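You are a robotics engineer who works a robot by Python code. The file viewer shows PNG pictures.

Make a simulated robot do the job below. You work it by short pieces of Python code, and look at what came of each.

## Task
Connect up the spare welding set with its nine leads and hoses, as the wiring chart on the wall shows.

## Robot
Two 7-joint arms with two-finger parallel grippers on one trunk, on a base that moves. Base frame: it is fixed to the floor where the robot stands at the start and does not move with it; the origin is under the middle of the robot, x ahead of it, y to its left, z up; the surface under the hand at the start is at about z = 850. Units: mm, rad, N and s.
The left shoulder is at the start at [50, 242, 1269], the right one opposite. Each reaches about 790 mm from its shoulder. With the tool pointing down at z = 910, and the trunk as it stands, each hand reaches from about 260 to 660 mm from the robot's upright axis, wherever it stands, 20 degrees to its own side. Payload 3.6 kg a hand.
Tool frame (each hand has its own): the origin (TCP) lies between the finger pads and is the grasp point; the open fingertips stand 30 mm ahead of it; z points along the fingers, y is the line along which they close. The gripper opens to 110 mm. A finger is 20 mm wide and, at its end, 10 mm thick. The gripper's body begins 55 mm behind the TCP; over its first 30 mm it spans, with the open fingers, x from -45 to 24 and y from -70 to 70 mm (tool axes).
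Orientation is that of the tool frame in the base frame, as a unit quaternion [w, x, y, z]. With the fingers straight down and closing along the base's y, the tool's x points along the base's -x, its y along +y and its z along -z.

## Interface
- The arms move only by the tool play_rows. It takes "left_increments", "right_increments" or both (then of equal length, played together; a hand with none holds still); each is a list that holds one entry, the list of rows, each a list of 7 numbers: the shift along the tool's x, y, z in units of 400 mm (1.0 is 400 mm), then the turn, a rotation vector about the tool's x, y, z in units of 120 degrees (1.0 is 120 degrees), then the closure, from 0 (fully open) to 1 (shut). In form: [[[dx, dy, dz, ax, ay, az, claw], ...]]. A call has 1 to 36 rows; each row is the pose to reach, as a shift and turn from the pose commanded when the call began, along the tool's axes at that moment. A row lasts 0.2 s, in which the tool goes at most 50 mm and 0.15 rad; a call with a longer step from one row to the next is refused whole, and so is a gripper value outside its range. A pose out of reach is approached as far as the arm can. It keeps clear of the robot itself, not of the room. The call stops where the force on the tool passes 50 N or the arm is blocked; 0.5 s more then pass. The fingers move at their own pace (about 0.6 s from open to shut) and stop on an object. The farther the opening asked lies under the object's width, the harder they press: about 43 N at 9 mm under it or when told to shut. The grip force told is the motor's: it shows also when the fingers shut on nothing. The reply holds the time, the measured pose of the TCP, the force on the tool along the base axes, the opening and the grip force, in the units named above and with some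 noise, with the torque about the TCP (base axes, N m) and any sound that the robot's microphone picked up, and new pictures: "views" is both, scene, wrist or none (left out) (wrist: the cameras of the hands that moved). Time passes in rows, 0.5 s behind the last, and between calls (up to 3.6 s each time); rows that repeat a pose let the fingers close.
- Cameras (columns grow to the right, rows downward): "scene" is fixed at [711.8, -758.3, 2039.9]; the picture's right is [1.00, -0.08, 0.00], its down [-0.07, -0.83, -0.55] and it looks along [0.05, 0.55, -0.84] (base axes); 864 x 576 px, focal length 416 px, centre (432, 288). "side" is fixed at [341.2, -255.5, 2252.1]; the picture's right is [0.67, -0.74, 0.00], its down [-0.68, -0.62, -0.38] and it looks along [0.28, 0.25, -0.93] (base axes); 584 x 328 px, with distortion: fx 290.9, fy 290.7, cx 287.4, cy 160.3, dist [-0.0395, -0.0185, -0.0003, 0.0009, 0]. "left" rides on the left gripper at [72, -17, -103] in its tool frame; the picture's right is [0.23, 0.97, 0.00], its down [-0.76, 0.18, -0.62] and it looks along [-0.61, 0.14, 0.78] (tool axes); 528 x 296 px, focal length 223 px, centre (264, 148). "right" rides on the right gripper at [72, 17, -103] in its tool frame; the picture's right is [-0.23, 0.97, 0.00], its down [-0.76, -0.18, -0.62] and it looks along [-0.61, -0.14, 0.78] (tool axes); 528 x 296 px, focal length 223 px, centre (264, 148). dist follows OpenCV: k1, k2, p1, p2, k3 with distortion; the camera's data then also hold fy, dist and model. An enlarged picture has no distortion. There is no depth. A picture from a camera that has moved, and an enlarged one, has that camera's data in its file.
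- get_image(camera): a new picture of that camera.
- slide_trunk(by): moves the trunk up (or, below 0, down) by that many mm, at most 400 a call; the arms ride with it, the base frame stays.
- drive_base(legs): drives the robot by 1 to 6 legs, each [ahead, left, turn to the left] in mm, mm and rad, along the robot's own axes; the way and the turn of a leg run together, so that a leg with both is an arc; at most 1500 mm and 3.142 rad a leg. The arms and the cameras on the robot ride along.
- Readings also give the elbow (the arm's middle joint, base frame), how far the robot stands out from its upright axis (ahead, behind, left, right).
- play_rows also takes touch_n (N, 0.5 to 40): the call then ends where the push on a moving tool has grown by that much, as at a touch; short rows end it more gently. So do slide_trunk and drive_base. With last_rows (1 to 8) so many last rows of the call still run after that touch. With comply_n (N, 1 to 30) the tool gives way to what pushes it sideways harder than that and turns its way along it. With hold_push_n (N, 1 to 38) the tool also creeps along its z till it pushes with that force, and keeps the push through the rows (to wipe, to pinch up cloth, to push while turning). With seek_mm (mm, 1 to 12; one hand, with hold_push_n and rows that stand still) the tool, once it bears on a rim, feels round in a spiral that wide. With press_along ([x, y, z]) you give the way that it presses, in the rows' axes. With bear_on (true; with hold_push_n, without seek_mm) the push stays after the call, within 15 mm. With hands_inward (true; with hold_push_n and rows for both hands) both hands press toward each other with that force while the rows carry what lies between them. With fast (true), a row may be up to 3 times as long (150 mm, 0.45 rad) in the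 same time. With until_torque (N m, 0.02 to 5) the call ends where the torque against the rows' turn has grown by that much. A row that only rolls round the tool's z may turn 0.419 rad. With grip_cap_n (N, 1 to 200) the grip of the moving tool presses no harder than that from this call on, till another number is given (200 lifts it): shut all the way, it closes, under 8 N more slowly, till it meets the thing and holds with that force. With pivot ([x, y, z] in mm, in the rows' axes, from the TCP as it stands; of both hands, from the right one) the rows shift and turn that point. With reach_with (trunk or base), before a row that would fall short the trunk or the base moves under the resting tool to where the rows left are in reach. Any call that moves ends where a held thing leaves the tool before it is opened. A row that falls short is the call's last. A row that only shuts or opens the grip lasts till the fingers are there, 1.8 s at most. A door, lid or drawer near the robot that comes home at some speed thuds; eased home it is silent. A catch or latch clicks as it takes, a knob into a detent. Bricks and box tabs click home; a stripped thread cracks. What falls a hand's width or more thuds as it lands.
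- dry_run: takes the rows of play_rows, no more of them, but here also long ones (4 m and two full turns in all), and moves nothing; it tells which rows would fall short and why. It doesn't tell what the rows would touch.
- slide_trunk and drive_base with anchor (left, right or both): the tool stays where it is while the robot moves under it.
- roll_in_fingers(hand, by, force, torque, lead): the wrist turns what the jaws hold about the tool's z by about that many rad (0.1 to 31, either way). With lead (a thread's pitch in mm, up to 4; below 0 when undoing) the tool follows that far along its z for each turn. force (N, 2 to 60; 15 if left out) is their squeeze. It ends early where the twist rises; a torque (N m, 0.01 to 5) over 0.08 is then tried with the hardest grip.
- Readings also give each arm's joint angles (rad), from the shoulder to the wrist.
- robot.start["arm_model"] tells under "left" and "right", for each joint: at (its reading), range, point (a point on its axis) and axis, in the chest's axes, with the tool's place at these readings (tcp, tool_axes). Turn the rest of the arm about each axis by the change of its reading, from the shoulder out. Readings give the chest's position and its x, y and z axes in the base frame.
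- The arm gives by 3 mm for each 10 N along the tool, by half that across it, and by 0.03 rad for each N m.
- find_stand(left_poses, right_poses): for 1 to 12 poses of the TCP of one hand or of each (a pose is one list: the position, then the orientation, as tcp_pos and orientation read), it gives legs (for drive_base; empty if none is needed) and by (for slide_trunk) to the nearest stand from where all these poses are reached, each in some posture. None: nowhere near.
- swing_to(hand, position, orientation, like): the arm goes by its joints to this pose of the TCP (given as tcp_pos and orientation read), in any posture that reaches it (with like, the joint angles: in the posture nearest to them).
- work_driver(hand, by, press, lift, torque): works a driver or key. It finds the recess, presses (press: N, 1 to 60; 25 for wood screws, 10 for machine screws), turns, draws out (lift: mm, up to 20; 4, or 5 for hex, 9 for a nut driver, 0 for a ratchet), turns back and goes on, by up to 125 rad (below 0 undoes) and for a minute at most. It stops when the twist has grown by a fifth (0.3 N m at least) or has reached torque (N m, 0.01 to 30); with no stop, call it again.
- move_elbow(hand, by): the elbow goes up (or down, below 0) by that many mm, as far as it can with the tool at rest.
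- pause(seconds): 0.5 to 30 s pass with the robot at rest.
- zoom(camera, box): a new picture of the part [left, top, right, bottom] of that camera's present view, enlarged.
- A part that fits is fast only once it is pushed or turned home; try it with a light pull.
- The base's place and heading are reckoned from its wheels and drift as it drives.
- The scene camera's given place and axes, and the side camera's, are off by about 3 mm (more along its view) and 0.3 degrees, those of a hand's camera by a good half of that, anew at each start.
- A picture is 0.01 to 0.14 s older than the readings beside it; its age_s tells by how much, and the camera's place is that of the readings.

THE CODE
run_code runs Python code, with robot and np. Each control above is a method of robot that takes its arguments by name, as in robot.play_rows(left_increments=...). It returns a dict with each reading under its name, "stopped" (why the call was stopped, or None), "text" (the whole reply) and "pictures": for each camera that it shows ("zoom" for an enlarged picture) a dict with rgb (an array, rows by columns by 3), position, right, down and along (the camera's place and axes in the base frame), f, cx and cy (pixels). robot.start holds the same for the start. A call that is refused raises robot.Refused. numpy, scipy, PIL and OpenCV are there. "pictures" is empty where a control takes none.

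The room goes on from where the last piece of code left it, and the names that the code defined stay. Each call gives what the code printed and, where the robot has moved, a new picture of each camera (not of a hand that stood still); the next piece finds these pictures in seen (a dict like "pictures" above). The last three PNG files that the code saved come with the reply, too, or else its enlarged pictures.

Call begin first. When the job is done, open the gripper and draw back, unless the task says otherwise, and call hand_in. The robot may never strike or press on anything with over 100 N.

Request:
begin()

```text
The code runs in /workdir/runs/start0.
t: 0.0
left_tcp_pos: [517.9, 201.5, 1310.8]
left_orientation: [0.0, 0.0, 1.0, -0.001]
left_ft_force: [0.3, -0.2, -0.4]
left_wrist_torque: [0.02, 0.04, -0.01]
left_grip_width: 110.0
left_grip_force: 0.1
left_joint angles: [2.206, 0.508, -1.735, 1.239, 2.843, -2.313, 1.597]
left_elbow: [296.0, 364.8, 1412.3]
right_tcp_pos: [400.3, -207.6, 1246.5]
right_orientation: [0.0, -0.001, 1.0, 0.0]
right_ft_force: [-0.2, 1.2, 0.0]
right_wrist_torque: [0.02, 0.02, -0.03]
right_grip_width: 109.9
right_grip_force: 0.0
right_joint angles: [2.117, 0.826, -1.59, 1.929, -1.93, 2.19, -2.773]
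right_elbow: [258.1, -450.3, 1372.3]
trunk travel left (down, up): [-384.0, 379.0]
robot x, y, heading: [-0.1, -2.0, 0.004]
stands out: [569.0, 272.0, 440.0, 515.0]
chest position: [31.3, 0.4, 1269.5]
chest axes: [[0.9965, 0.0, -0.0834], [0.0, 1.0, 0.0], [0.0834, 0.0, 0.9965]]
at 0 s; pictures: scene, right, left, side
```

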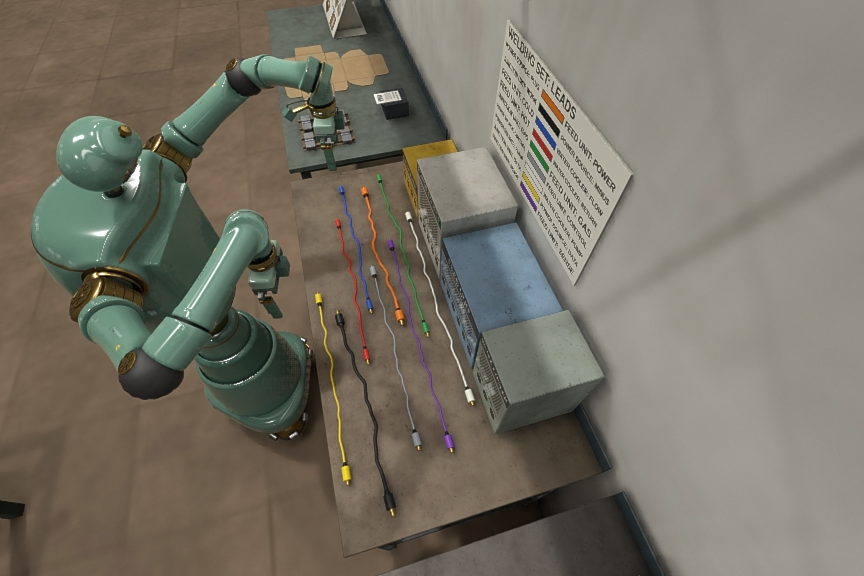

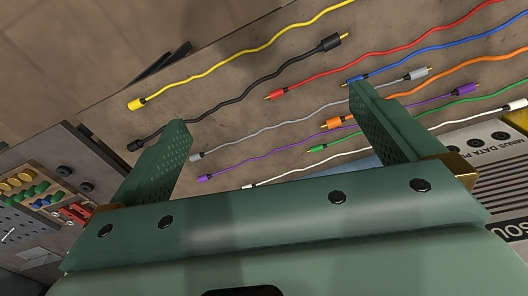

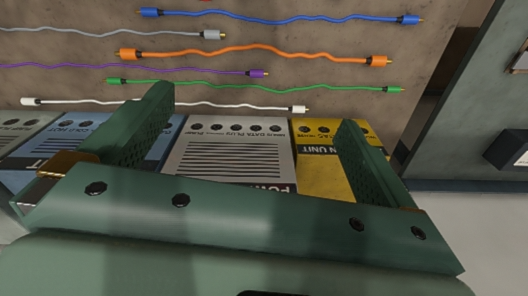

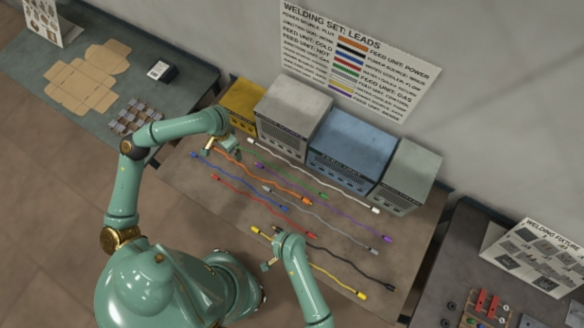

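```python
print(robot.start.keys())
print(robot.start['arm_model'])
from PIL import Image
def sv(p,name):
    Image.fromarray(p['rgb']).save(name)
z=robot.zoom(camera='side',box=[270,0,450,130]); sv(z['pictures']['zoom'],'a.png'); print({k:v for k,v in z['pictures']['zoom'].items() if k!='rgb'}, z['pictures']['zoom']['rgb'].shape)
z=robot.zoom(camera='scene',box=[470,10,650,290]); sv(z['pictures']['zoom'],'b.png')
z=robot.zoom(camera='side',box=[210,70,440,220]); sv(z['pictures']['zoom'],'c.png')
```

```text
dict_keys(['stopped', 'text', 't', 'left_tcp_pos', 'left_orientation', 'left_ft_force', 'left_wrist_torque', 'left_grip_width', 'left_grip_force', 'left_joint angles', 'left_elbow', 'right_tcp_pos', 'right_orientation', 'right_ft_force', 'right_wrist_torque', 'right_grip_width', 'right_grip_force', 'right_joint angles', 'right_elbow', 'trunk travel left (down, up)', 'robot x, y, heading', 'stands out', 'chest position', 'chest axes', 'pictures', 'arm_model'])
{'left': {'at': [2.20679, 0.50789, -1.73416, 1.23866, 2.84349, -2.31308, 1.59715], 'range': [[-1.15192, 2.96706], [-0.40143, 2.56563], [-2.56563, 2.56563], [0.03491, 2.51327], [-2.86234, 2.86234], [-2.86234, 2.86234], [-3.00197, 3.00197]], 'point': [[19.3, 173.7, 0.2], [19.3, 241.7, 0.2], [85.1, 287.3, 48.8], [252.7, 368.4, 166.7], [330.6, 329.5, 208.6], [464.8, 200.9, 270.4], [469.4, 200.9, 215.6]], 'axis': [[0.0, -1.0, 0.0], [-0.5943, 0.0, 0.8042], [-0.7027, -0.4864, -0.5193], [0.5228, 0.1421, -0.8405], [-0.6854, 0.6564, -0.3153], [-0.9044, 0.0223, 0.426], [-0.0836, 0.0004, 0.9965]], 'slides': [False, False, False, False, False, False, False], 'tcp': [480.7, 200.9, 81.1], 'tool_axes': [[-0.9965, -0.0008, -0.0836], [-0.0008, 1.0, -0.0004], [0.0836, -0.0004, -0.9965]]}, 'right': {'at': [2.11656, 0.82554, -1.59052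, 1.92859, -1.93051, 2.18986, -2.77368], 'range': [[-1.15192, 2.96706], [-0.40143, 2.56563], [-2.56563, 2.56563], [0.03491, 2.51327], [-2.86234, 2.86234], [-2.86234, 2.86234], [-3.00197, 3.00197]], 'point': [[19.3, -173.6, 0.2], [19.3, -241.7, 0.2], [73.6, -310.5, 33.2], [218.8, -451.2, 120.8], [277.5, -382.1, 154.3], [354.8, -207.3, 197.0], [359.4, -207.3, 142.2]], 'axis': [[0.0, -1.0, 0.0], [0.5195, 0.0, -0.8545], [0.5795, -0.7349, 0.3524], [-0.507, 0.0134, 0.8618], [0.3947, 0.8925, 0.2183], [-0.2691, 0.8077, -0.5245], [0.0832, -0.0002, -0.9965]], 'slides': [False, False, False, False, False, False, False], 'tcp': [370.6, -207.3, 7.7], 'tool_axes': [[-0.9965, -0.0004, -0.0832], [-0.0004, 1.0, -0.0002], [0.0832, -0.0002, -0.9965]]}}
{'position': array([ 341.2, -255.5, 2252.1]), 'right': array([ 0.6742, -0.7385,  0.    ]), 'down': array([-0.6843, -0.6247, -0.3762]), 'along': array([ 0.2778,  0.2536, -0.9265]), 'f': 703.0, 'cx': 110.4, 'cy': 400.6, 'age_s': 0.051} (327, 584, 3)
at 0 s; pictures: a.png, b.png, c.png
```

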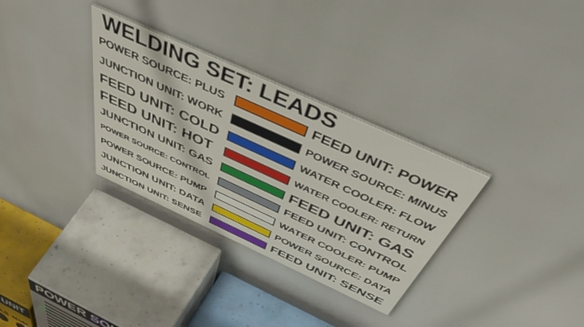

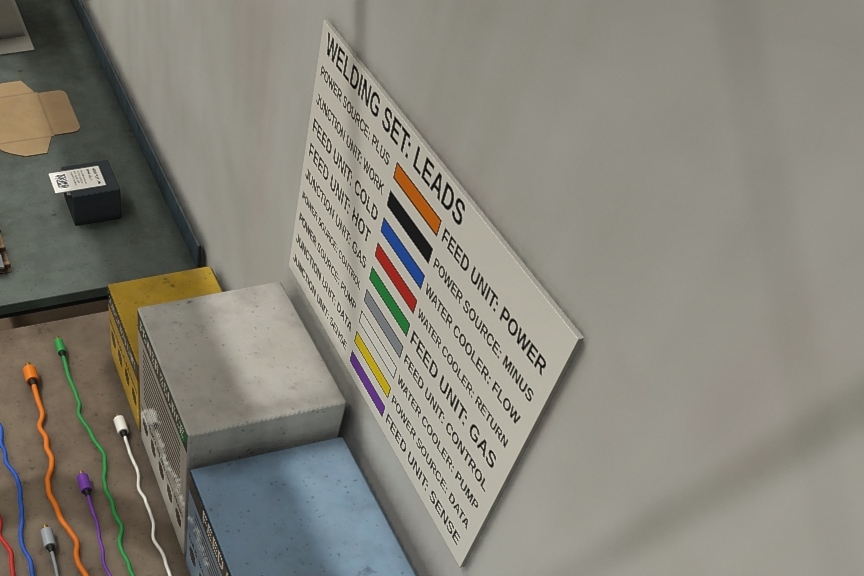

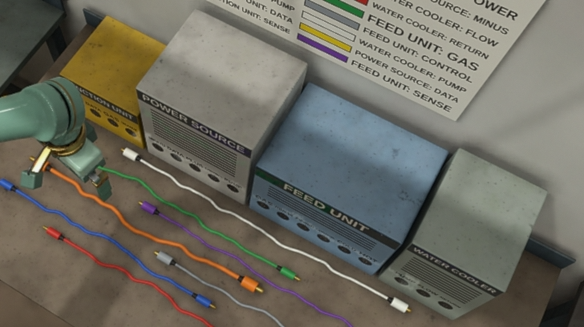

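```python
z=robot.zoom(camera='scene',box=[300,165,450,290]); sv(z['pictures']['zoom'],'a.png')
z=robot.zoom(camera='scene',box=[300,280,500,400]); sv(z['pictures']['zoom'],'b.png')
z=robot.zoom(camera='scene',box=[320,380,520,530]); sv(z['pictures']['zoom'],'c.png')
for k,p in robot.start['pictures'].items(): print(k,{a:b for a,b in p.items() if a!='rgb'})
```

```text
scene {'position': array([ 711.8, -758.3, 2039.9]), 'right': array([ 0.9965, -0.0831,  0.    ]), 'down': array([-0.0695, -0.8335, -0.5482]), 'along': array([ 0.0456,  0.5463, -0.8364]), 'f': 416.5, 'cx': 432.0, 'cy': 288.0, 'age_s': 0.027}
right {'position': array([ 328.9, -190.4, 1351.7]), 'right': array([2.277e-01, 9.737e-01, 4.000e-04]), 'down': array([ 0.7621, -0.1785,  0.6225]), 'along': array([ 0.6062, -0.1414, -0.7827]), 'f': 223.0, 'cx': 264.0, 'cy': 148.0, 'age_s': 0.043}
left {'position': array([ 445.5,  182.5, 1414.1]), 'right': array([-0.2285,  0.9736, -0.0026]), 'down': array([0.7616, 0.1804, 0.6225]), 'along': array([ 0.6064,  0.1403, -0.7826]), 'f': 223.0, 'cx': 264.0, 'cy': 148.0, 'age_s': 0.041}
side {'position': array([ 341.2, -255.5, 2252.1]), 'right': array([ 0.6742, -0.7385,  0.    ]), 'down': array([-0.6843, -0.6247, -0.3762]), 'along': array([ 0.2778,  0.2536, -0.9265]), 'f': 290.9, 'cx': 287.4, 'cy': 160.3, 'fy': 290.7, 'dist': array([-0.0395, -0.0185, -0.0003,  0.0009,  0.    ]), 'model': 'radial', 'age_s': 0.051}
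at 0 s; pictures: a.png, b.png, c.png
```

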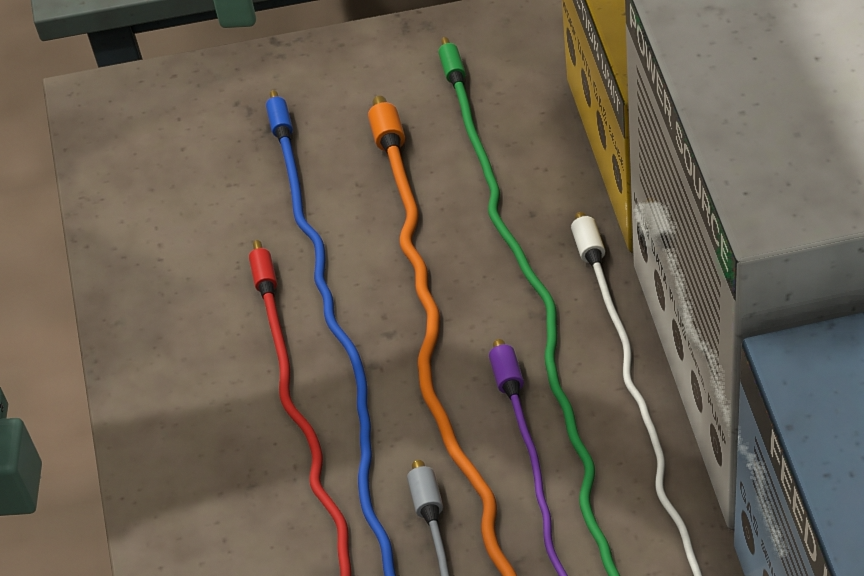

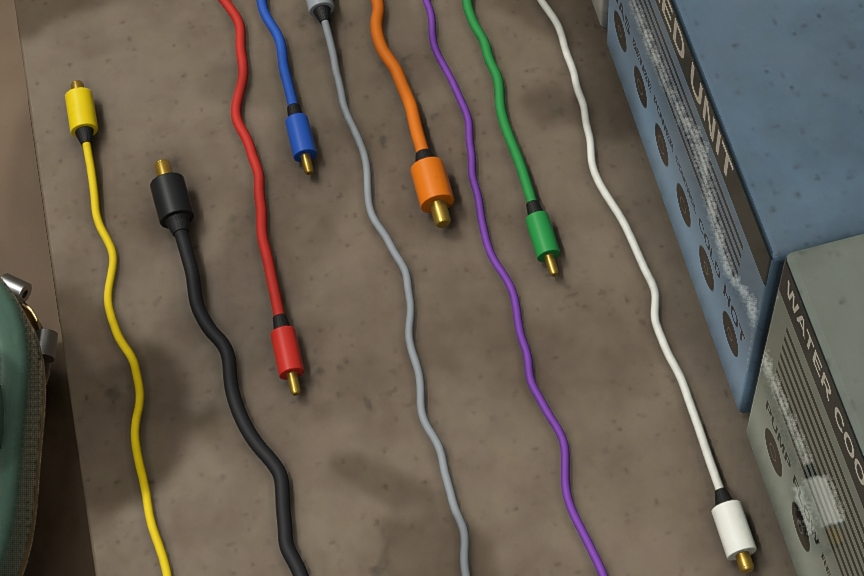

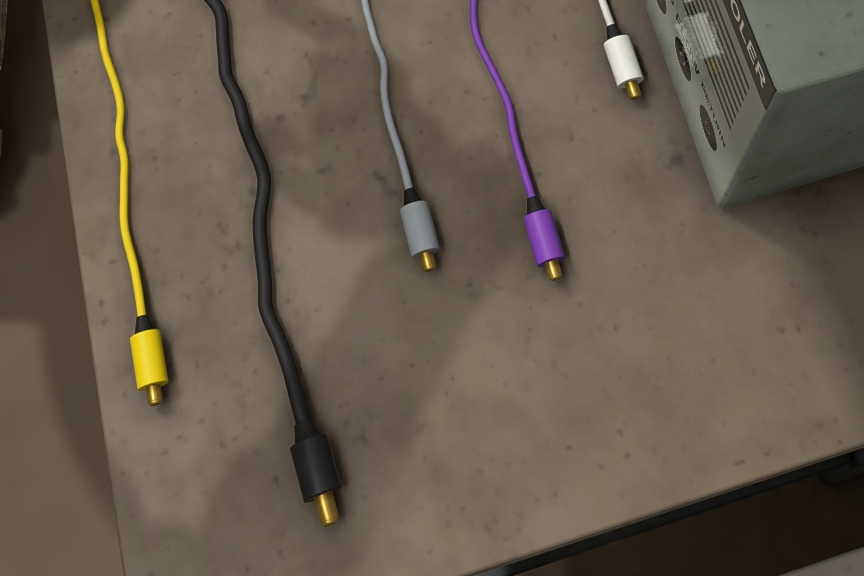

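```python
z=robot.zoom(camera='left',box=[100,0,280,110]); sv(z['pictures']['zoom'],'a.png')
z=robot.zoom(camera='left',box=[270,0,450,130]); sv(z['pictures']['zoom'],'b.png')
z=robot.zoom(camera='left',box=[170,90,370,200]); sv(z['pictures']['zoom'],'c.png')
```

```text
at 0 s; pictures: a.png, b.png, c.png
```

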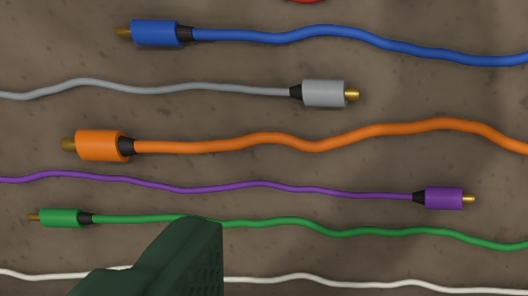

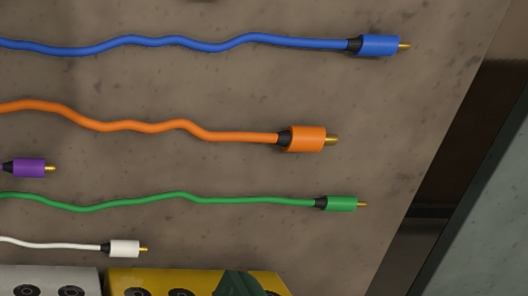

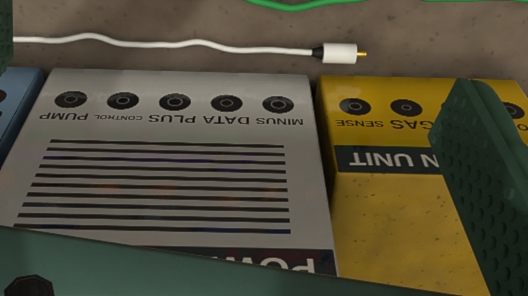

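```python
import cv2, time
from scipy.spatial.transform import Rotation as Rot
np.set_printoptions(precision=3,suppress=True,linewidth=170)
def ray(p,u,v):
    f=p['f']; 
    if 'dist' in p and p.get('dist') is not None:
        K=np.array([[f,0,p['cx']],[0,p.get('fy',f),p['cy']],[0,0,1.]])
        xy=cv2.undistortPoints(np.array([[[u,v]]],float),K,np.array(p['dist'],float))[0,0]
    else: xy=np.array([(u-p['cx'])/f,(v-p['cy'])/f])
    d=np.array(p['along'])+xy[0]*np.array(p['right'])+xy[1]*np.array(p['down'])
    return np.array(p['position'],float),d/np.linalg.norm(d)
def onplane(p,u,v,ax,val):
    o,d=ray(p,u,v); return o+d*(val-o[ax])/d[ax]
def tri(rs):
    A=np.zeros((3,3));b=np.zeros(3)
    for o,d in rs:
        M=np.eye(3)-np.outer(d,d);A+=M;b+=M@o
    x=np.linalg.solve(A,b)
    return x,[float(np.linalg.norm(np.cross(x-o,d))) for o,d in rs]
def proj(p,X):
    q=np.array(X,float)-p['position']
    x=q@p['right']/(q@p['along']);y=q@p['down']/(q@p['along'])
    if 'dist' in p:
        k=p['dist'];r2=x*x+y*y;s=1+k[0]*r2+k[1]*r2*r2
        x,y=x*s+2*k[2]*x*y+k[3]*(r2+2*x*x),y*s+k[2]*(r2+2*y*y)+2*k[3]*x*y
    return np.array([p['cx']+p['f']*x,p['cy']+p.get('fy',p['f'])*y])
P0=robot.start['pictures']
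sc=P0['scene'];L=P0['left'];R=P0['right'];sd=P0['side']
for n,a,b in [('blue+',(341.3,190.5),(410.3,18.7)),('or+',(365.5,191),(379,60.5)),('gr+',(379.3,178),(394.5,89.5)),('wh+',(408.5,216),(299,108.5)),('pu+',(391,244),(256,73.5)),('gy+',(373.5,270.5),(212,34.5)),('or-',(400,315),(128,53.5)),('gr-',(426,327),(114.5,81))]:
    print(n,tri([ray(sc,*a),ray(L,*b)]))
for n,a in [('tbl',(343,557)),('tbl',(611,469)),('tbl',(291,181)),('cool',(495,433))]:
    print(n,onplane(sc,*a,2,850))
```

```text
blue+ (array([452.696, 510.496, 857.081]), [0.058244631726359894, 0.05824463172629769])
or+ (array([548.807, 489.665, 864.437]), [2.2236145483156275, 2.2236145483155383])
gr+ (array([605.78 , 572.306, 856.048]), [0.5874536736097278, 0.5874536736100513])
wh+ (array([713.864, 343.4  , 864.197]), [0.19829966964314277, 0.1982996696429608])
pu+ (array([643.72 , 207.411, 869.636]), [0.2510621942034643, 0.2510621942034282])
gy+ (array([580.212,  94.213, 870.484]), [0.1270064445440545, 0.12700644454391577])
or- (array([664.303, -91.485, 873.853]), [0.07369269156080178, 0.07369269156099091])
gr- (array([ 744.932, -137.839,  867.126]), [0.5101345550280678, 0.510134555028184])
tbl [ 499.675 -732.578  850.   ]
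tbl [1203.053 -594.017  850.   ]
tbl [243.248 590.686 850.   ]
cool [ 911.191 -476.18   850.   ]
at 0 s; pictures: none, as the robot has not moved
```

```python
z=robot.zoom(camera='scene',box=[270,50,390,180]); sv(z['pictures']['zoom'],'a.png')
z=robot.zoom(camera='scene',box=[200,200,360,450]); sv(z['pictures']['zoom'],'b.png')
z=robot.zoom(camera='scene',box=[390,130,620,440]); sv(z['pictures']['zoom'],'c.png'); zc=z['pictures']['zoom']
print({k:v for k,v in zc.items() if k!='rgb'})
print(robot.start['text'])
```

```text
{'position': array([ 711.8, -758.3, 2039.9]), 'right': array([ 0.997, -0.083,  0.   ]), 'down': array([-0.07 , -0.834, -0.548]), 'along': array([ 0.046,  0.546, -0.836]), 'f': 773.8, 'cx': 296.4, 'cy': 293.6, 'age_s': 0.027}
t: 0.0
left_tcp_pos: [517.9, 201.5, 1310.8]
left_orientation: [0.0, 0.0, 1.0, -0.001]
left_ft_force: [0.3, -0.2, -0.4]
left_wrist_torque: [0.02, 0.04, -0.01]
left_grip_width: 110.0
left_grip_force: 0.1
left_joint angles: [2.206, 0.508, -1.735, 1.239, 2.843, -2.313, 1.597]
left_elbow: [296.0, 364.8, 1412.3]
right_tcp_pos: [400.3, -207.6, 1246.5]
right_orientation: [0.0, -0.001, 1.0, 0.0]
right_ft_force: [-0.2, 1.2, 0.0]
right_wrist_torque: [0.02, 0.02, -0.03]
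right_grip_width: 109.9
right_grip_force: 0.0
right_joint angles: [2.117, 0.826, -1.59, 1.929, -1.93, 2.19, -2.773]
right_elbow: [258.1, -450.3, 1372.3]
trunk travel left (down, up): [-384.0, 379.0]
robot x, y, heading: [-0.1, -2.0, 0.004]
stands out: [569.0, 272.0, 440.0, 515.0]
chest position: [31.3, 0.4, 1269.5]
chest axes: [[0.9965, 0.0, -0.0834], [0.0, 1.0, 0.0], [0.0834, 0.0, 0.9965]]
at 0 s; pictures: a.png, b.png, c.png
```

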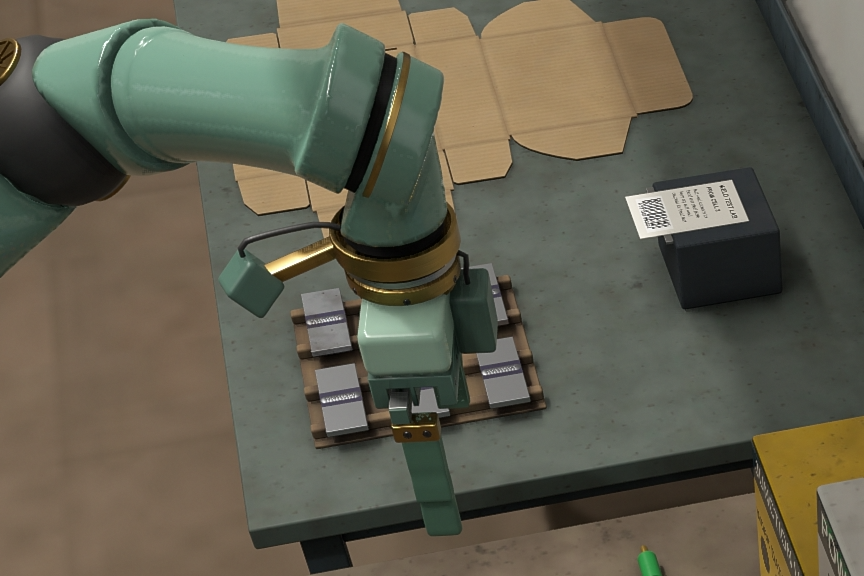

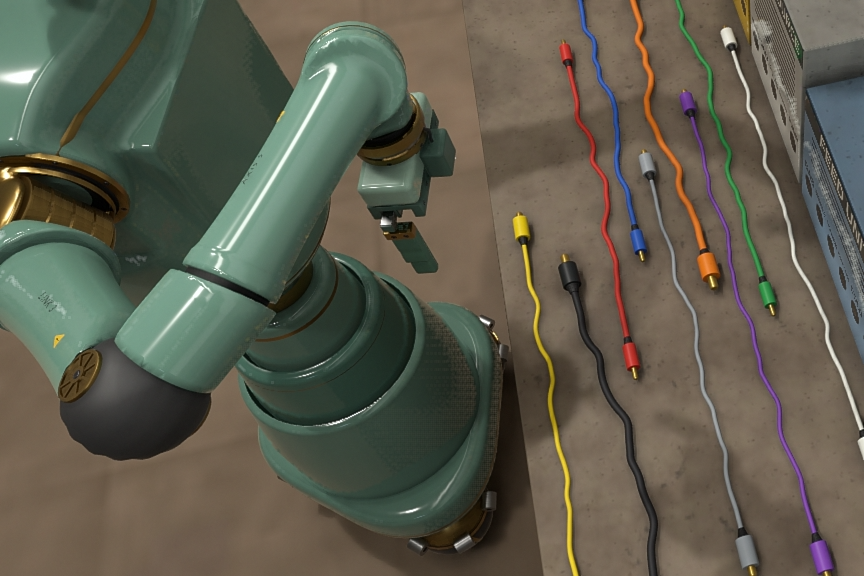

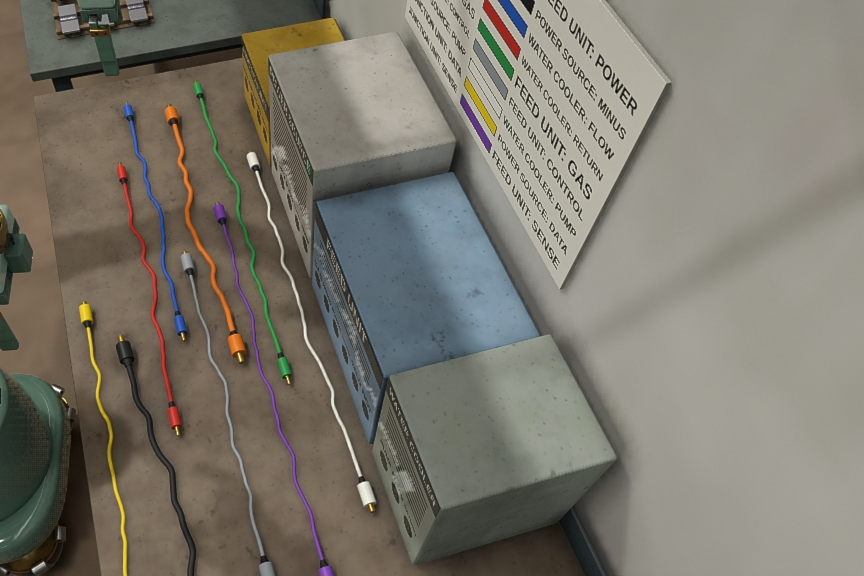

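```python
TH=np.radians(11.0)
def setframe(th):
    global TH,U,V,Z,RT
    TH=th;U=np.array([np.cos(th),np.sin(th),0]);V=np.array([-np.sin(th),np.cos(th),0]);Z=np.array([0,0,1.]);RT=np.c_[U,V,Z]
setframe(TH)
def T(x): return RT.T@np.array(x,float)
def B(x): return RT@np.array(x,float)
for n,a in [('cool fr',(415,565)),('cool fl',(372,444)),('feed fr',(371,441)),('ps fl',(270,175)),('ju fl',(244,105)),('ps fr',(311,283))]:
    print(n,T(onplane(zc,*a,2,850)))
for n,a in [('tbl',(343,557)),('tbl',(611,469)),('tbl',(291,181))]: print(n,T(onplane(sc,*a,2,850)))
plugs0={'white':[(408.5,216),(470,395)],'green':[(379.3,178),(426,327)],'purple':[(391,244),(449,441)],'orange':[(365.5,191),(400,315)],'grey':[(373.5,270.5),(417,440)],'blue':[(341.3,190.5),(369.5,307)],'red':[(338.5,224),(366,354)],'black':[(339.5,320),(390,502)],'yellow':[(318.5,298),(346.5,473)]}
for k,v in plugs0.items(): print(k,[T(onplane(sc,*a,2,862)) for a in v])
def q2R(q): return Rot.from_quat([q[1],q[2],q[3],q[0]]).as_matrix()
def R2q(R):
    q=Rot.from_matrix(R).as_quat(); return [float(q[3]),float(q[0]),float(q[1]),float(q[2])]
def ori(yaw,tilt):
    # yaw (deg, from bench normal U, ccw) = the way the pin points; tilt (deg) of the fingers from straight down toward it
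    a=np.radians(tilt);y=np.radians(yaw)+TH
    d=np.array([np.cos(y),np.sin(y),0])
    z=np.sin(a)*d-np.cos(a)*Z; x=-np.cos(a)*d-np.sin(a)*Z
    return np.c_[x,np.cross(z,x),z]
def pose7(p,R): return [float(x) for x in p]+R2q(R)
for h,ps in [('left',[pose7(B([770,v,920]),ori(0,35)) for v in (100,400)]),('right',[pose7(B([770,v,920]),ori(0,35)) for v in (-300,-600)])]:
    r=robot.find_stand(**{h+'_poses':ps}); print(r['text'] if r else r)
```

```text
cool fr [ 804.798 -644.675  850.   ]
cool fl [ 804.957 -445.382  850.   ]
feed fr [ 805.066 -440.008  850.   ]
ps fl [792.843 163.938 850.   ]
ju fl [789.756 376.359 850.   ]
ps fr [ 798.462 -114.384  850.   ]
tbl [ 350.712 -814.461  850.   ]
tbl [1067.606 -812.657  850.   ]
tbl [351.487 533.419 850.   ]
white [array([766.842, 203.065, 862.   ]), array([ 769.085, -523.424,  862.   ])]
green [array([702.641, 438.919, 862.   ]), array([ 705.106, -274.996,  862.   ])]
purple [array([672.471,  87.182, 862.   ]), array([ 672.977, -629.591,  862.   ])]
orange [array([634.271, 380.28 , 862.   ]), array([ 635.534, -209.791,  862.   ])]
grey [array([587.896, -11.935, 862.   ]), array([ 589.722, -603.351,  862.   ])]
blue [array([541.783, 409.322, 862.   ]), array([ 546.136, -153.247,  862.   ])]
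red [array([503.744, 235.202, 862.   ]), array([ 503.63 , -314.924,  862.   ])]
black [array([ 443.842, -174.85 ,  862.   ]), array([ 485.754, -731.233,  862.   ])]
yellow [array([389.456, -72.866, 862.   ]), array([ 390.971, -633.883,  862.   ])]
legs: [[150.0, 75.0, 0.0]]
by: 0.0
legs: [[300.0, -75.0, 0.0]]
by: 0.0
at 0 s; pictures: scene, side
```

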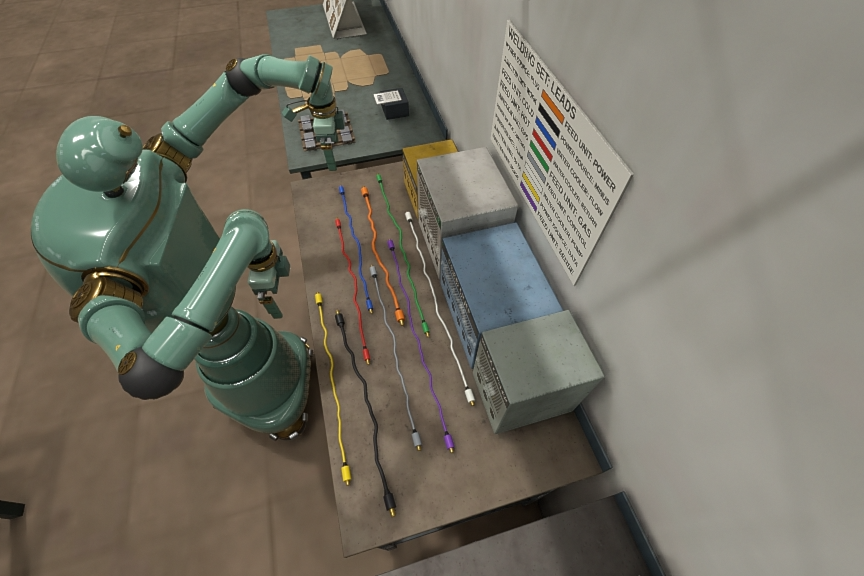

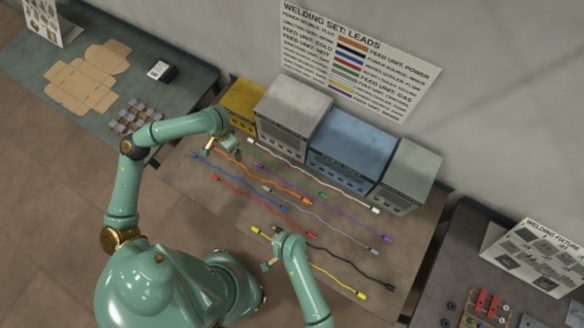

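```python
setframe(np.radians(11.1))
S=dict(robot.start)
def upd(r):
    for k,v in r.items():
        if k not in('pictures',): S[k]=v
    return r
def pose(h): return np.array(S[h+'_tcp_pos'],float),q2R(S[h+'_orientation'])
claw={'left':0.0,'right':0.0}
def w2c(w): return float(np.clip(1-w/110.,0,1))
def mkrows(h,way,step=40.,astep=0.12,c=None):
    p0,R0=pose(h); rows=[]; pa,Ra=p0,R0
    c=claw[h] if c is None else c
    for (pb,Rb) in way:
        pb=np.array(pb,float); Rb=Ra if Rb is None else Rb
        rv=Rot.from_matrix(Ra.T@Rb).as_rotvec()
        n=max(1,int(np.ceil(max(np.linalg.norm(pb-pa)/step,np.linalg.norm(rv)/astep))))
        for i in range(1,n+1):
            p=pa+(pb-pa)*i/n; R=Ra@Rot.from_rotvec(rv*i/n).as_matrix()
            rows.append([float(x) for x in np.r_[R0.T@(p-p0)/400,Rot.from_matrix(R0.T@R).as_rotvec()/np.radians(120),c]])
        pa,Ra=pb,Rb
    return rows
def brief(h):
    p,R=pose(h)
    return f"{h} T{T(p).round(1)} F{T(S[h+'_ft_force']).round(1)} w{S[h+'_grip_width']} g{S[h+'_grip_force']} q{np.array(S[h+'_joint angles']).round(2)}"
def extra(r):
    ls=[l for l in r['text'].split('\n') if not l.startswith(('t:','left_','right_','trunk travel','robot x','stands out','chest '))]
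    return ' | '.join(ls)
def go(h,p,R=None,step=40.,astep=0.12,w=None,quiet=False,**kw):
    if w is not None: claw[h]=w2c(w)
    p=np.array(p,float); R=pose(h)[1] if R is None else R
    for it in range(6):
        rows=mkrows(h,[(p,R)],step,astep); more=len(rows)>36
        r=upd(robot.play_rows(**{h+'_increments':[rows[:36]]},**kw))
        if r['stopped'] or not more: break
    pp,RR=pose(h); e=np.linalg.norm(pp-p); ea=np.degrees(np.linalg.norm(Rot.from_matrix(RR.T@R).as_rotvec()))
    if not quiet or r['stopped'] or e>3: print(brief(h),f'err {e:.1f}mm {ea:.1f}deg',r['stopped'] or '',extra(r))
    return r
def dry(h,way):
    rows=mkrows(h,way,step=60,astep=0.2)
    r=robot.dry_run(**{h+'_increments':[rows[:36]]}); print(len(rows),r['text']); return r
dry('right',[(B([230,-450,1150]),ori(20,45)),(B([230,-450,860]),ori(20,45))])
```

```text
10 right hand would fall short: row 3, 4, 5, 6, 7, 8, 9, 10 (row 3: joint 7 at its end (1 is at the shoulder); short by 14.0 mm and 0.052 rad; another posture of the arm reaches the last pose; with reach_with the robot looks for a place from which the rows are in reach)
at 0 s; pictures: scene, side
```

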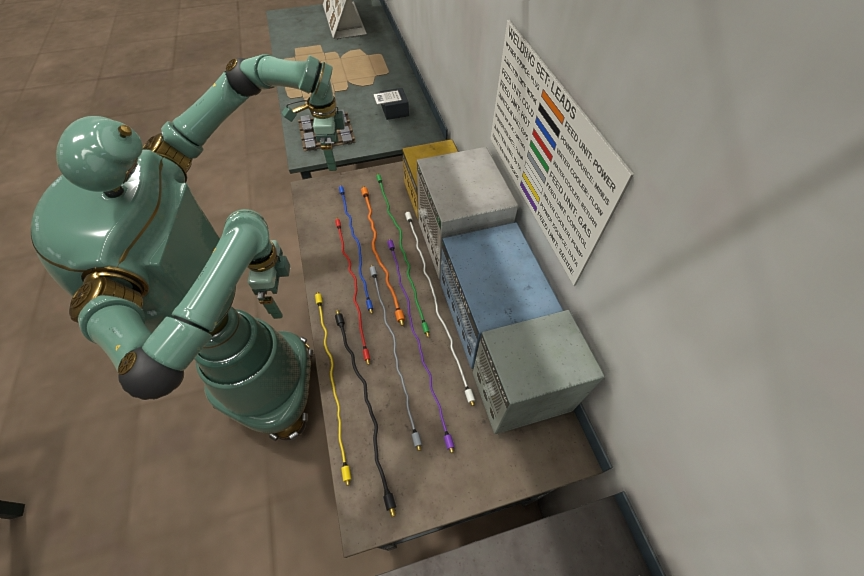

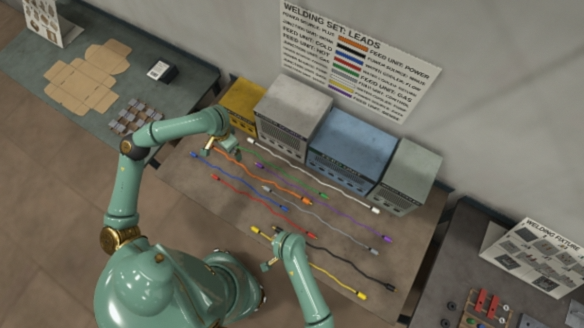

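```python
from scipy.optimize import least_squares
AM=robot.start['arm_model']
AMn={h:{k:np.array(v,float) for k,v in AM[h].items()} for h in AM}
def rodr(a,t):
    K=np.array([[0,-a[2],a[1]],[a[2],0,-a[0]],[-a[1],a[0],0]]);return np.eye(3)+np.sin(t)*K+(1-np.cos(t))*K@K
for h in AMn:
    m=AMn[h]; m['axis']/=np.linalg.norm(m['axis'],axis=1)[:,None]
    u_,_,v_=np.linalg.svd(m['tool_axes'].T); m['R']=u_@v_
def fk(h,q):
    m=AMn[h];R=np.eye(3);t=np.zeros(3);pts=[];axs=[]
    for i in range(7):
        pts.append(R@m['point'][i]+t);axs.append(R@m['axis'][i])
        Ri=rodr(m['axis'][i],q[i]-m['at'][i]); t=t+R@(m['point'][i]-Ri@m['point'][i]); R=R@Ri
    return R@m['tcp']+t,R@m['R'],np.array(pts),np.array(axs)
def chest(): return np.array(S['chest position'],float),np.array(S['chest axes'],float).T
for h in ('left','right'):
    c,Rc=chest(); p,R,pts,axs=fk(h,S[h+'_joint angles']); print(c+Rc@p,pose(h)[0],(Rc@R).round(3).tolist(),c+Rc@pts[3])
    print(np.degrees(np.arccos([axs[i]@axs[i+1] for i in range(6)])))
def ik(h,p,R,q0,ch=None,it=60,center=0.0):
    c,Rc=ch or chest(); pl=Rc.T@(np.array(p)-c);Rl=Rc.T@R
    lo,hi=AMn[h]['range'].T; q=np.array(q0,float)
    for k in range(it):
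        pp,RR,pts,axs=fk(h,q)
        e=np.r_[(pl-pp)/300,Rot.from_matrix(Rl@RR.T).as_rotvec()]
        J=np.r_[np.cross(axs,pp-pts).T/300,axs.T]
        Ji=J.T@np.linalg.inv(J@J.T+1e-3*np.eye(6))
        dq=Ji@e
        if center and k<it-8:
            g=-(np.exp(-(hi-q)/0.25)-np.exp(-(q-lo)/0.25))
            dq+=center*(np.eye(7)-np.linalg.pinv(J)@J)@g
        n=np.abs(dq).max(); 
        if n>0.3: dq*=0.3/n
        q=np.clip(q+dq,lo,hi)
        if np.linalg.norm(e)<1e-3 and not center: break
    pp,RR,pts,axs=fk(h,q)
    return q,np.linalg.norm(pl-pp)+300*np.linalg.norm(Rot.from_matrix(Rl@RR.T).as_rotvec()),np.minimum(q-lo,hi-q).min(),c+Rc@pts[3]
def chest_at(u,v,head=0,dz=0):
    Rz=Rot.from_euler('z',TH+np.radians(head)).as_matrix()
    return B([u,v,0])+Rz@np.array([31.3,0,1269.5+dz]),Rz@np.array(robot.start['chest axes']).T
rng=np.random.default_rng(0)
def sols(h,p,R,ch,n=40):
    lo,hi=AMn[h]['range'].T;out=[]
    for i in range(n):
        q,e,m,el=ik(h,p,R,rng.uniform(lo,hi),ch,it=70,center=0.3)
        if e<2 and not any(np.abs(q-o[0]).max()<0.5 for o in out): out.append((q,m,el))
    return sorted(out,key=lambda o:-o[1])
ch=chest_at(150,0)
for h,s in (('left',1),):
  for nm,p,R in [('ins',[770,200*s,920],ori(0,35)),('pickL',[620,200*s,880],ori(90,35)),('pickR',[620,200*s,880],ori(-90,35))]:
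    print(h,nm)
    for q,m,el in sols(h,B(p),R,ch): print('  ',q.round(2),round(m,2),T(el).round(0))
```

```text
[ 517.156  201.503 1309.607] [ 517.9  201.5 1310.8] [[-1.0, -0.001, -0.001], [-0.001, 1.0, 0.001], [0.001, 0.001, -1.0]] [ 297.133  368.835 1414.318]
[90.    90.    90.001 90.002 59.986 59.99 ]
[ 401.073 -206.916 1246.527] [ 400.3 -207.6 1246.5] [[-1.0, 0.0, 0.0], [0.0, 1.0, 0.0], [-0.0, 0.0, -1.0]] [ 259.271 -450.907 1371.692]
[90.    90.004 89.997 90.001 59.988 59.99 ]
left ins
   [ 1.05  0.54 -1.23  1.38  0.95 -1.25  1.26] 0.95 [ 438.  380. 1117.]
   [ 1.36  0.57 -1.73  1.38  1.05 -1.03  1.45] 0.83 [ 466.  385. 1182.]
   [ 0.71  0.28 -0.55  1.38  0.69 -1.48  0.91] 0.69 [ 398.  315. 1036.]
   [ 1.52  0.52 -2.01  1.38 -2.52  0.89 -2.05] 0.34 [ 480.  375. 1219.]
   [ 0.6  -0.19  0.11  1.38  2.52  1.51  2.63] 0.21 [ 378.  186. 1016.]
left pickL
   [ 1.5   0.25 -2.15  1.36 -2.41  1.83 -0.9 ] 0.42 [ 503.  294. 1206.]
   [ 0.49 -0.17 -0.28  1.36  1.47  2.52 -2.45] 0.23 [347. 180. 998.]
   [ 0.91  0.31 -1.2   1.36  2.5   2.67 -1.83] 0.19 [ 434.  310. 1070.]
   [ 0.47 -0.25 -0.18  1.36  0.13 -2.41  2.54] 0.15 [ 341.  160. 1000.]
left pickR
   [ 1.2   0.84 -1.65  1.47 -1.46  0.95  1.65] 0.91 [ 406.  455. 1165.]
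   [ 0.83  0.79 -1.07  1.47  1.96 -1.28 -0.81] 0.9 [ 373.  444. 1103.]
   [ 0.49  0.45 -0.34  1.47  1.73 -1.88 -0.67] 0.85 [ 337.  369. 1017.]
   [ 0.7   0.72 -0.85  1.47 -2.07  1.43  1.56] 0.79 [ 361.  431. 1077.]
   [ 1.3   0.83 -1.81  1.47  2.27 -0.87 -1.05] 0.59 [ 416.  453. 1182.]
   [ 0.48 -0.09  0.33  1.47  2.52  2.57  0.41] 0.29 [347. 223. 992.]
   [ 1.63 -0.38  2.37  1.47  1.31  1.59 -0.12] 0.02 [ 498.  146. 1241.]
at 0 s; pictures: none, as the robot has not moved
```

```python
for h,s in (('right',-1),):
  for nm,p,R in [('ins',[770,200*s,920],ori(0,35)),('pickL',[620,200*s,880],ori(90,35)),('pickR far',[620,500*s,880],ori(-90,35))]:
    print(h,nm)
    for q,m,el in sols(h,B(p),R,ch): print('  ',q.round(2),round(m,2),T(el).round(0))
print('look')
for p,R in [([250,-480,1000],ori(0,35)),([250,-480,800],ori(0,35))]:
    for q,m,el in sols('right',B(p),R,chest()): print('  ',q.round(2),round(m,2),T(el).round(0))
    print()
```

```text
right ins
   [ 1.29  0.57 -1.63  1.38  1.03 -1.08  1.41] 0.94 [ 460. -386. 1168.]
   [ 0.68  0.24 -0.48  1.38  0.65 -1.5   0.86] 0.64 [ 395. -303. 1030.]
   [ 1.53  0.52 -2.02  1.38 -2.52  0.88 -2.04] 0.35 [ 481. -374. 1220.]
   [ 0.6  -0.19  0.11  1.38  2.52  1.51  2.63] 0.21 [ 378. -186. 1016.]
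right pickL
   [ 0.96  0.82 -1.27  1.47 -1.75  1.16  1.64] 1.04 [ 384. -451. 1125.]
   [ 0.61  0.64 -0.66  1.47  1.83 -1.58 -0.73] 1.03 [ 351. -414. 1054.]
   [ 0.66  0.69 -0.76  1.47 -2.15  1.5   1.52] 0.71 [ 356. -424. 1066.]
   [ 1.34  0.82 -1.87  1.47 -1.27  0.84  1.62] 0.69 [ 420. -451. 1189.]
   [ 1.24  0.84 -1.72  1.47  2.22 -0.92 -1.01] 0.64 [ 410. -454. 1172.]
   [ 0.48 -0.09  0.33  1.47  2.52  2.57  0.41] 0.29 [ 347. -223.  992.]
   [ 1.63 -0.38  2.37  1.47  1.31  1.59 -0.12] 0.02 [ 498. -146. 1241.]
   [ 1.62 -0.39  2.34  1.47 -0.86 -1.61 -2.31] 0.01 [ 496. -143. 1238.]
right pickR far
   [ 0.47  0.23  0.19  1.37  0.2  -1.99  1.9 ] 0.64 [ 342. -320.  999.]
   [ 0.46  0.45 -0.09  1.37  2.27  2.09 -2.38] 0.59 [ 332. -375. 1017.]
   [ 0.56  0.71 -0.5   1.37  0.92 -2.08  2.47] 0.53 [ 335. -435. 1061.]
   [ 0.85  0.91 -1.09  1.37  1.2  -1.9   2.66] 0.34 [ 357. -472. 1125.]
   [ 1.49  0.9  -2.12  1.37 -2.53  1.49 -1.23] 0.33 [ 409. -470. 1218.]
   [ 1.58 -0.19  2.29  1.37  0.67  0.4  -2.23] 0.21 [ 509. -203. 1226.]
look
   [ 1.73 -0.16  2.08  2.32 -0.22 -2.   -1.81] 0.19 [ 314. -283. 1279.]
   [-0.46  0.73  0.61  2.32 -2.63  1.59  2.63] 0.19 [-132. -444. 1066.]
   [ 0.01  2.03 -0.76  2.32  0.22 -0.34  1.7 ] 0.19 [ -23. -535. 1387.]
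   [ 0.65  1.87 -1.21  2.32 -2.5   0.5  -2.44] 0.19 [ -82. -542. 1329.]
   [-0.28  0.53  0.64  2.32  1.52 -1.88  0.41] 0.19 [-100. -401. 1016.]
   [ 2.08  0.1   2.32  2.32  1.7   1.49 -0.04] 0.19 [ 276. -354. 1378.]
   [-0.33  2.26 -0.63  2.32  2.37  0.44 -0.69] 0.19 [  50. -512. 1428.]
   [ 0.65  1.87 -1.21  2.32  0.89 -0.5   0.96] 0.19 [ -82. -542. 1329.]
   [ 2.46  2.21 -2.5   2.32 -2.48  1.3   2.89] 0.07 [-147. -484. 1129.]
   [ 2.86  0.92  2.5   2.32 -0.45 -0.4   2.54] 0.06 [  36. -517. 1423.]

   [-0.35  0.38  0.36  1.82  1.08 -1.14 -0.21] 0.69 [-115. -351.  997.]
   [-0.12  1.3  -0.7   1.82  0.28 -0.39  1.13] 0.69 [ -53. -536. 1163.]
   [ 0.7   1.38 -1.68  1.82 -0.17 -0.4   1.78] 0.69 [  -7. -551. 1194.]
   [ 1.18 -0.15  2.25  1.82  2.22  1.79  0.21] 0.25 [ 273. -274. 1111.]
   [ 1.05  1.35 -2.09  1.83  2.62  0.44 -1.36] 0.25 [  12. -553. 1204.]
   [-0.4   0.51  0.27  1.82 -2.62  1.01  2.48] 0.24 [-125. -382. 1016.]
   [ 1.16 -0.17  2.22  1.82  0.22 -1.81 -1.78] 0.23 [ 270. -269. 1106.]
   [-0.37  1.15 -0.32  1.82 -2.75  0.47 -2.71] 0.11 [ -85. -515. 1133.]
   [ 0.34 -0.32  1.27  1.82  0.86 -1.86 -0.88] 0.08 [ 102. -194.  975.]
at 0 s; pictures: none, as the robot has not moved
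```

```python
def swing(h,p,R,like):
    q,e,m,el=ik(h,p,R,like,center=0.2)
    print('plan',q.round(2),round(e,1),round(m,2))
    r=upd(robot.swing_to(hand=h,position=[float(x) for x in p],orientation=R2q(R),like=[float(x) for x in q]))
    print(brief(h),r['stopped'],extra(r)); return r
r=swing('right',B([450,-400,1080]),ori(0,35),[0.8,0.7,-1.0,1.8,1.0,-1.4,1.0])
dry('right',[(B([270,-500,950]),ori(0,35)),(B([260,-500,760]),ori(0,35))])
```

```text
plan [ 0.95  1.07 -0.8   2.01  1.44 -1.55  1.05] 0.0 0.51
right T[ 449.5 -401.  1078.9] F[-0.9  0.1  0.2] w109.9 g0.0 q[ 0.95  1.07 -0.81  2.    1.44 -1.54  1.05] None 
9 every row is in reach
at 5 s; pictures: scene, right, side
```

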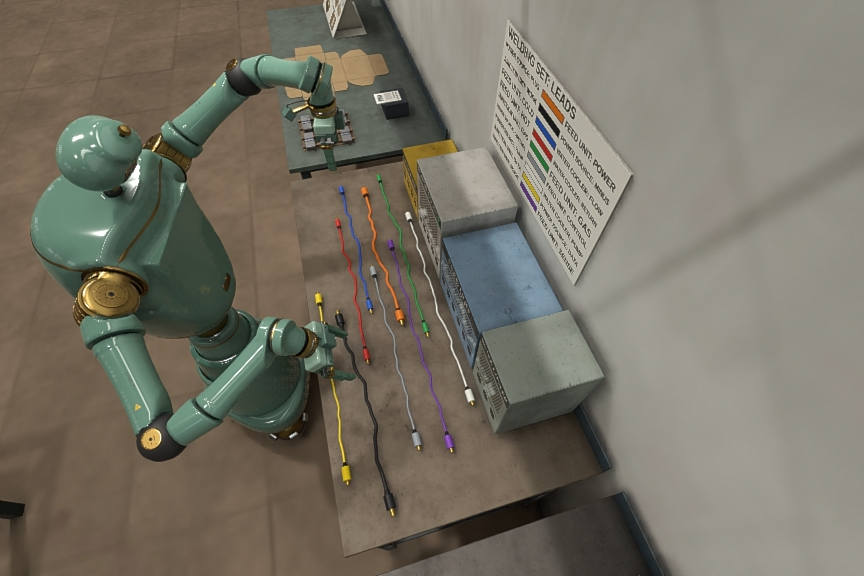

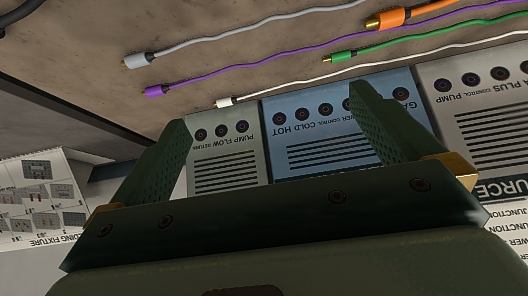

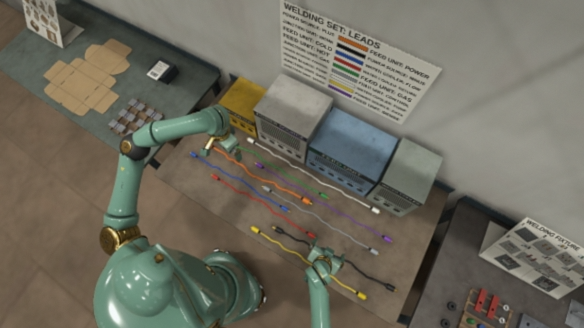

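```python
def shot(cam):
    return robot.get_image(camera=cam)['pictures'][cam]
def zm(cam,box):
    return robot.zoom(camera=cam,box=[float(b) for b in box])['pictures']['zoom']
def svr(p,name,scale=1):
    im=Image.fromarray(p['rgb'][::-1,::-1])
    if scale!=1: im=im.resize((im.width*scale,im.height*scale),Image.LANCZOS)
    im.save(name)
svr(zm('right',[170,60,350,170]),'a.png',2)
go('right',B([260,-500,1000]),ori(0,35))
go('right',B([250,-500,740]),ori(15,35))
pu=shot('right'); svr(pu,'b.png',2)
```

```text
right T[ 260.  -498.8 1001.4] F[ 0.8 -0.9  0.4] w109.9 g0.1 q[ 0.51  1.87 -1.07  2.24  0.98 -0.43  0.86] err 1.8mm 0.4deg  right joints allow a turn about the tool's z of: [2.269, -6.283]
right T[ 248.6 -501.7  741.4] F[ 1.1 -0.5  0.5] w109.9 g0.1 q[ 0.38  1.22 -1.32  1.44  0.22  0.05  0.86] err 2.7mm 0.3deg  right joints allow a turn about the tool's z of: [3.142, -5.236]
at 8 s; pictures: scene, right, side, a.png, b.png
```

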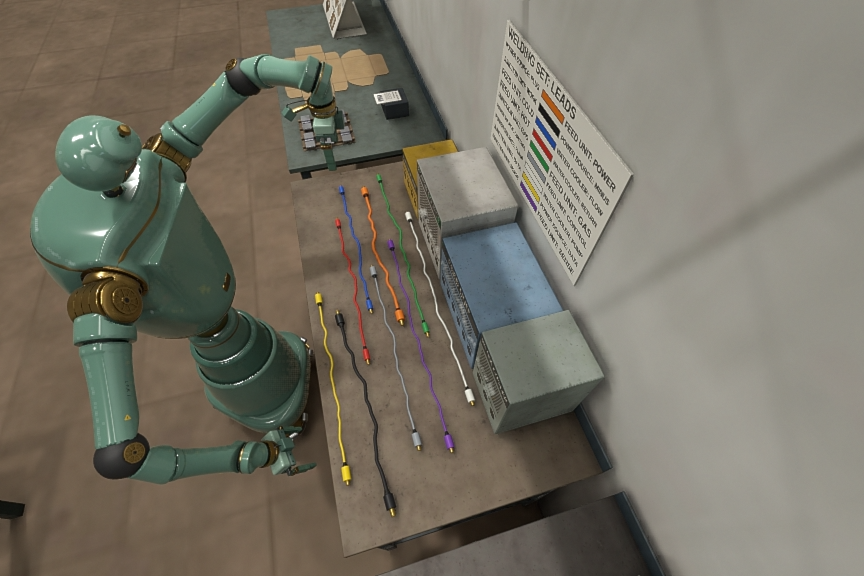

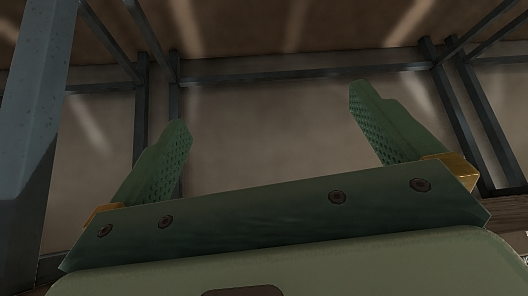

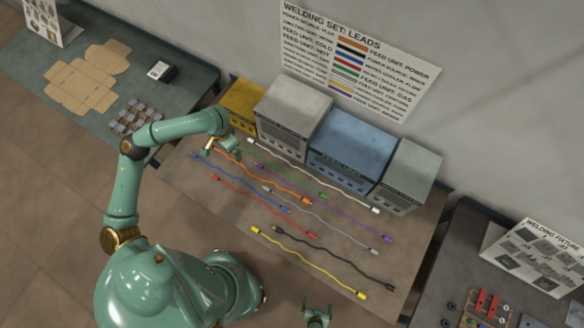

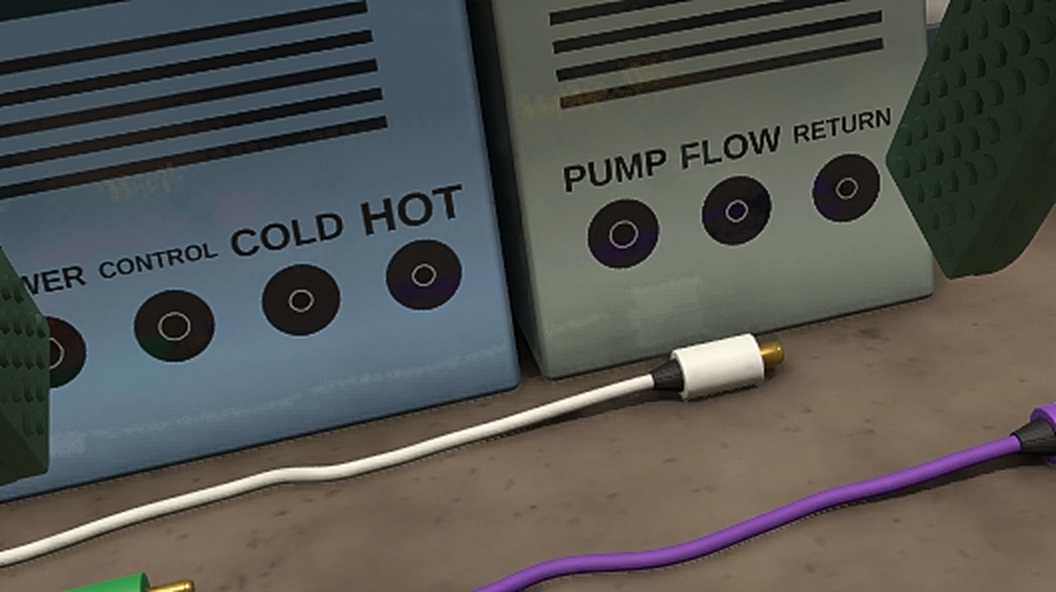

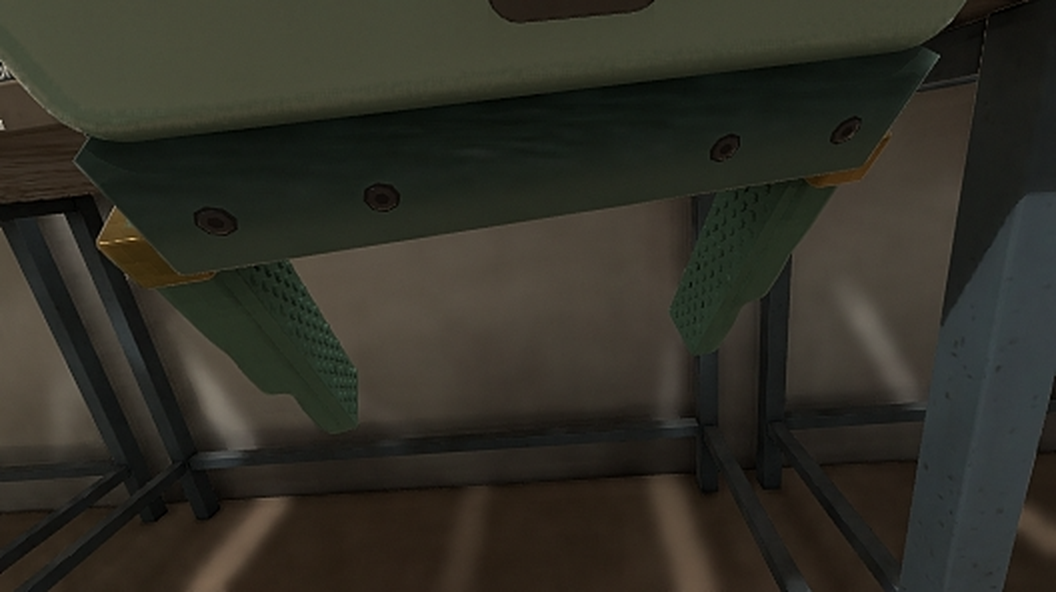

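```python
go('right',B([230,-520,740]),ori(15,0))
pu2=shot('right'); svr(pu2,'b.png',2)
go('right',B([250,-500,800]),ori(10,35))
go('right',B([260,-500,1000]),ori(0,35))
go('right',B([450,-400,1080]),ori(0,35))
```

```text
right T[ 231.3 -520.8  740.2] F[0.4 0.8 0.1] w109.9 g0.0 q[ 1.36  1.   -2.49  1.41  1.66 -0.46  0.17] err 1.5mm 0.3deg  right joints allow a turn about the tool's z of: [2.793, -3.142]
right T[ 249.5 -500.6  798.4] F[-0.3  0.3 -0.3] w109.9 g0.1 q[ 0.39  1.39 -1.3   1.71  0.12 -0.13  1.16] err 1.8mm 0.3deg  right joints allow a turn about the tool's z of: [3.316, -5.585]
right T[ 259.2 -498.9  999.2] F[-0.1 -0.7  0. ] w109.9 g0.0 q[ 0.58  1.87 -1.12  2.25  1.02 -0.45  0.82] err 1.6mm 0.5deg  right joints allow a turn about the tool's z of: [2.269, -6.283]
right T[ 449.6 -401.3 1081.9] F[-0.2  0.  -0.8] w109.9 g0.1 q[ 0.94  1.07 -0.81  2.    1.43 -1.53  1.04] err 2.3mm 0.5deg  right joints allow a turn about the tool's z of: [1.92, -4.014]
at 15 s; pictures: scene, right, side, b.png
```

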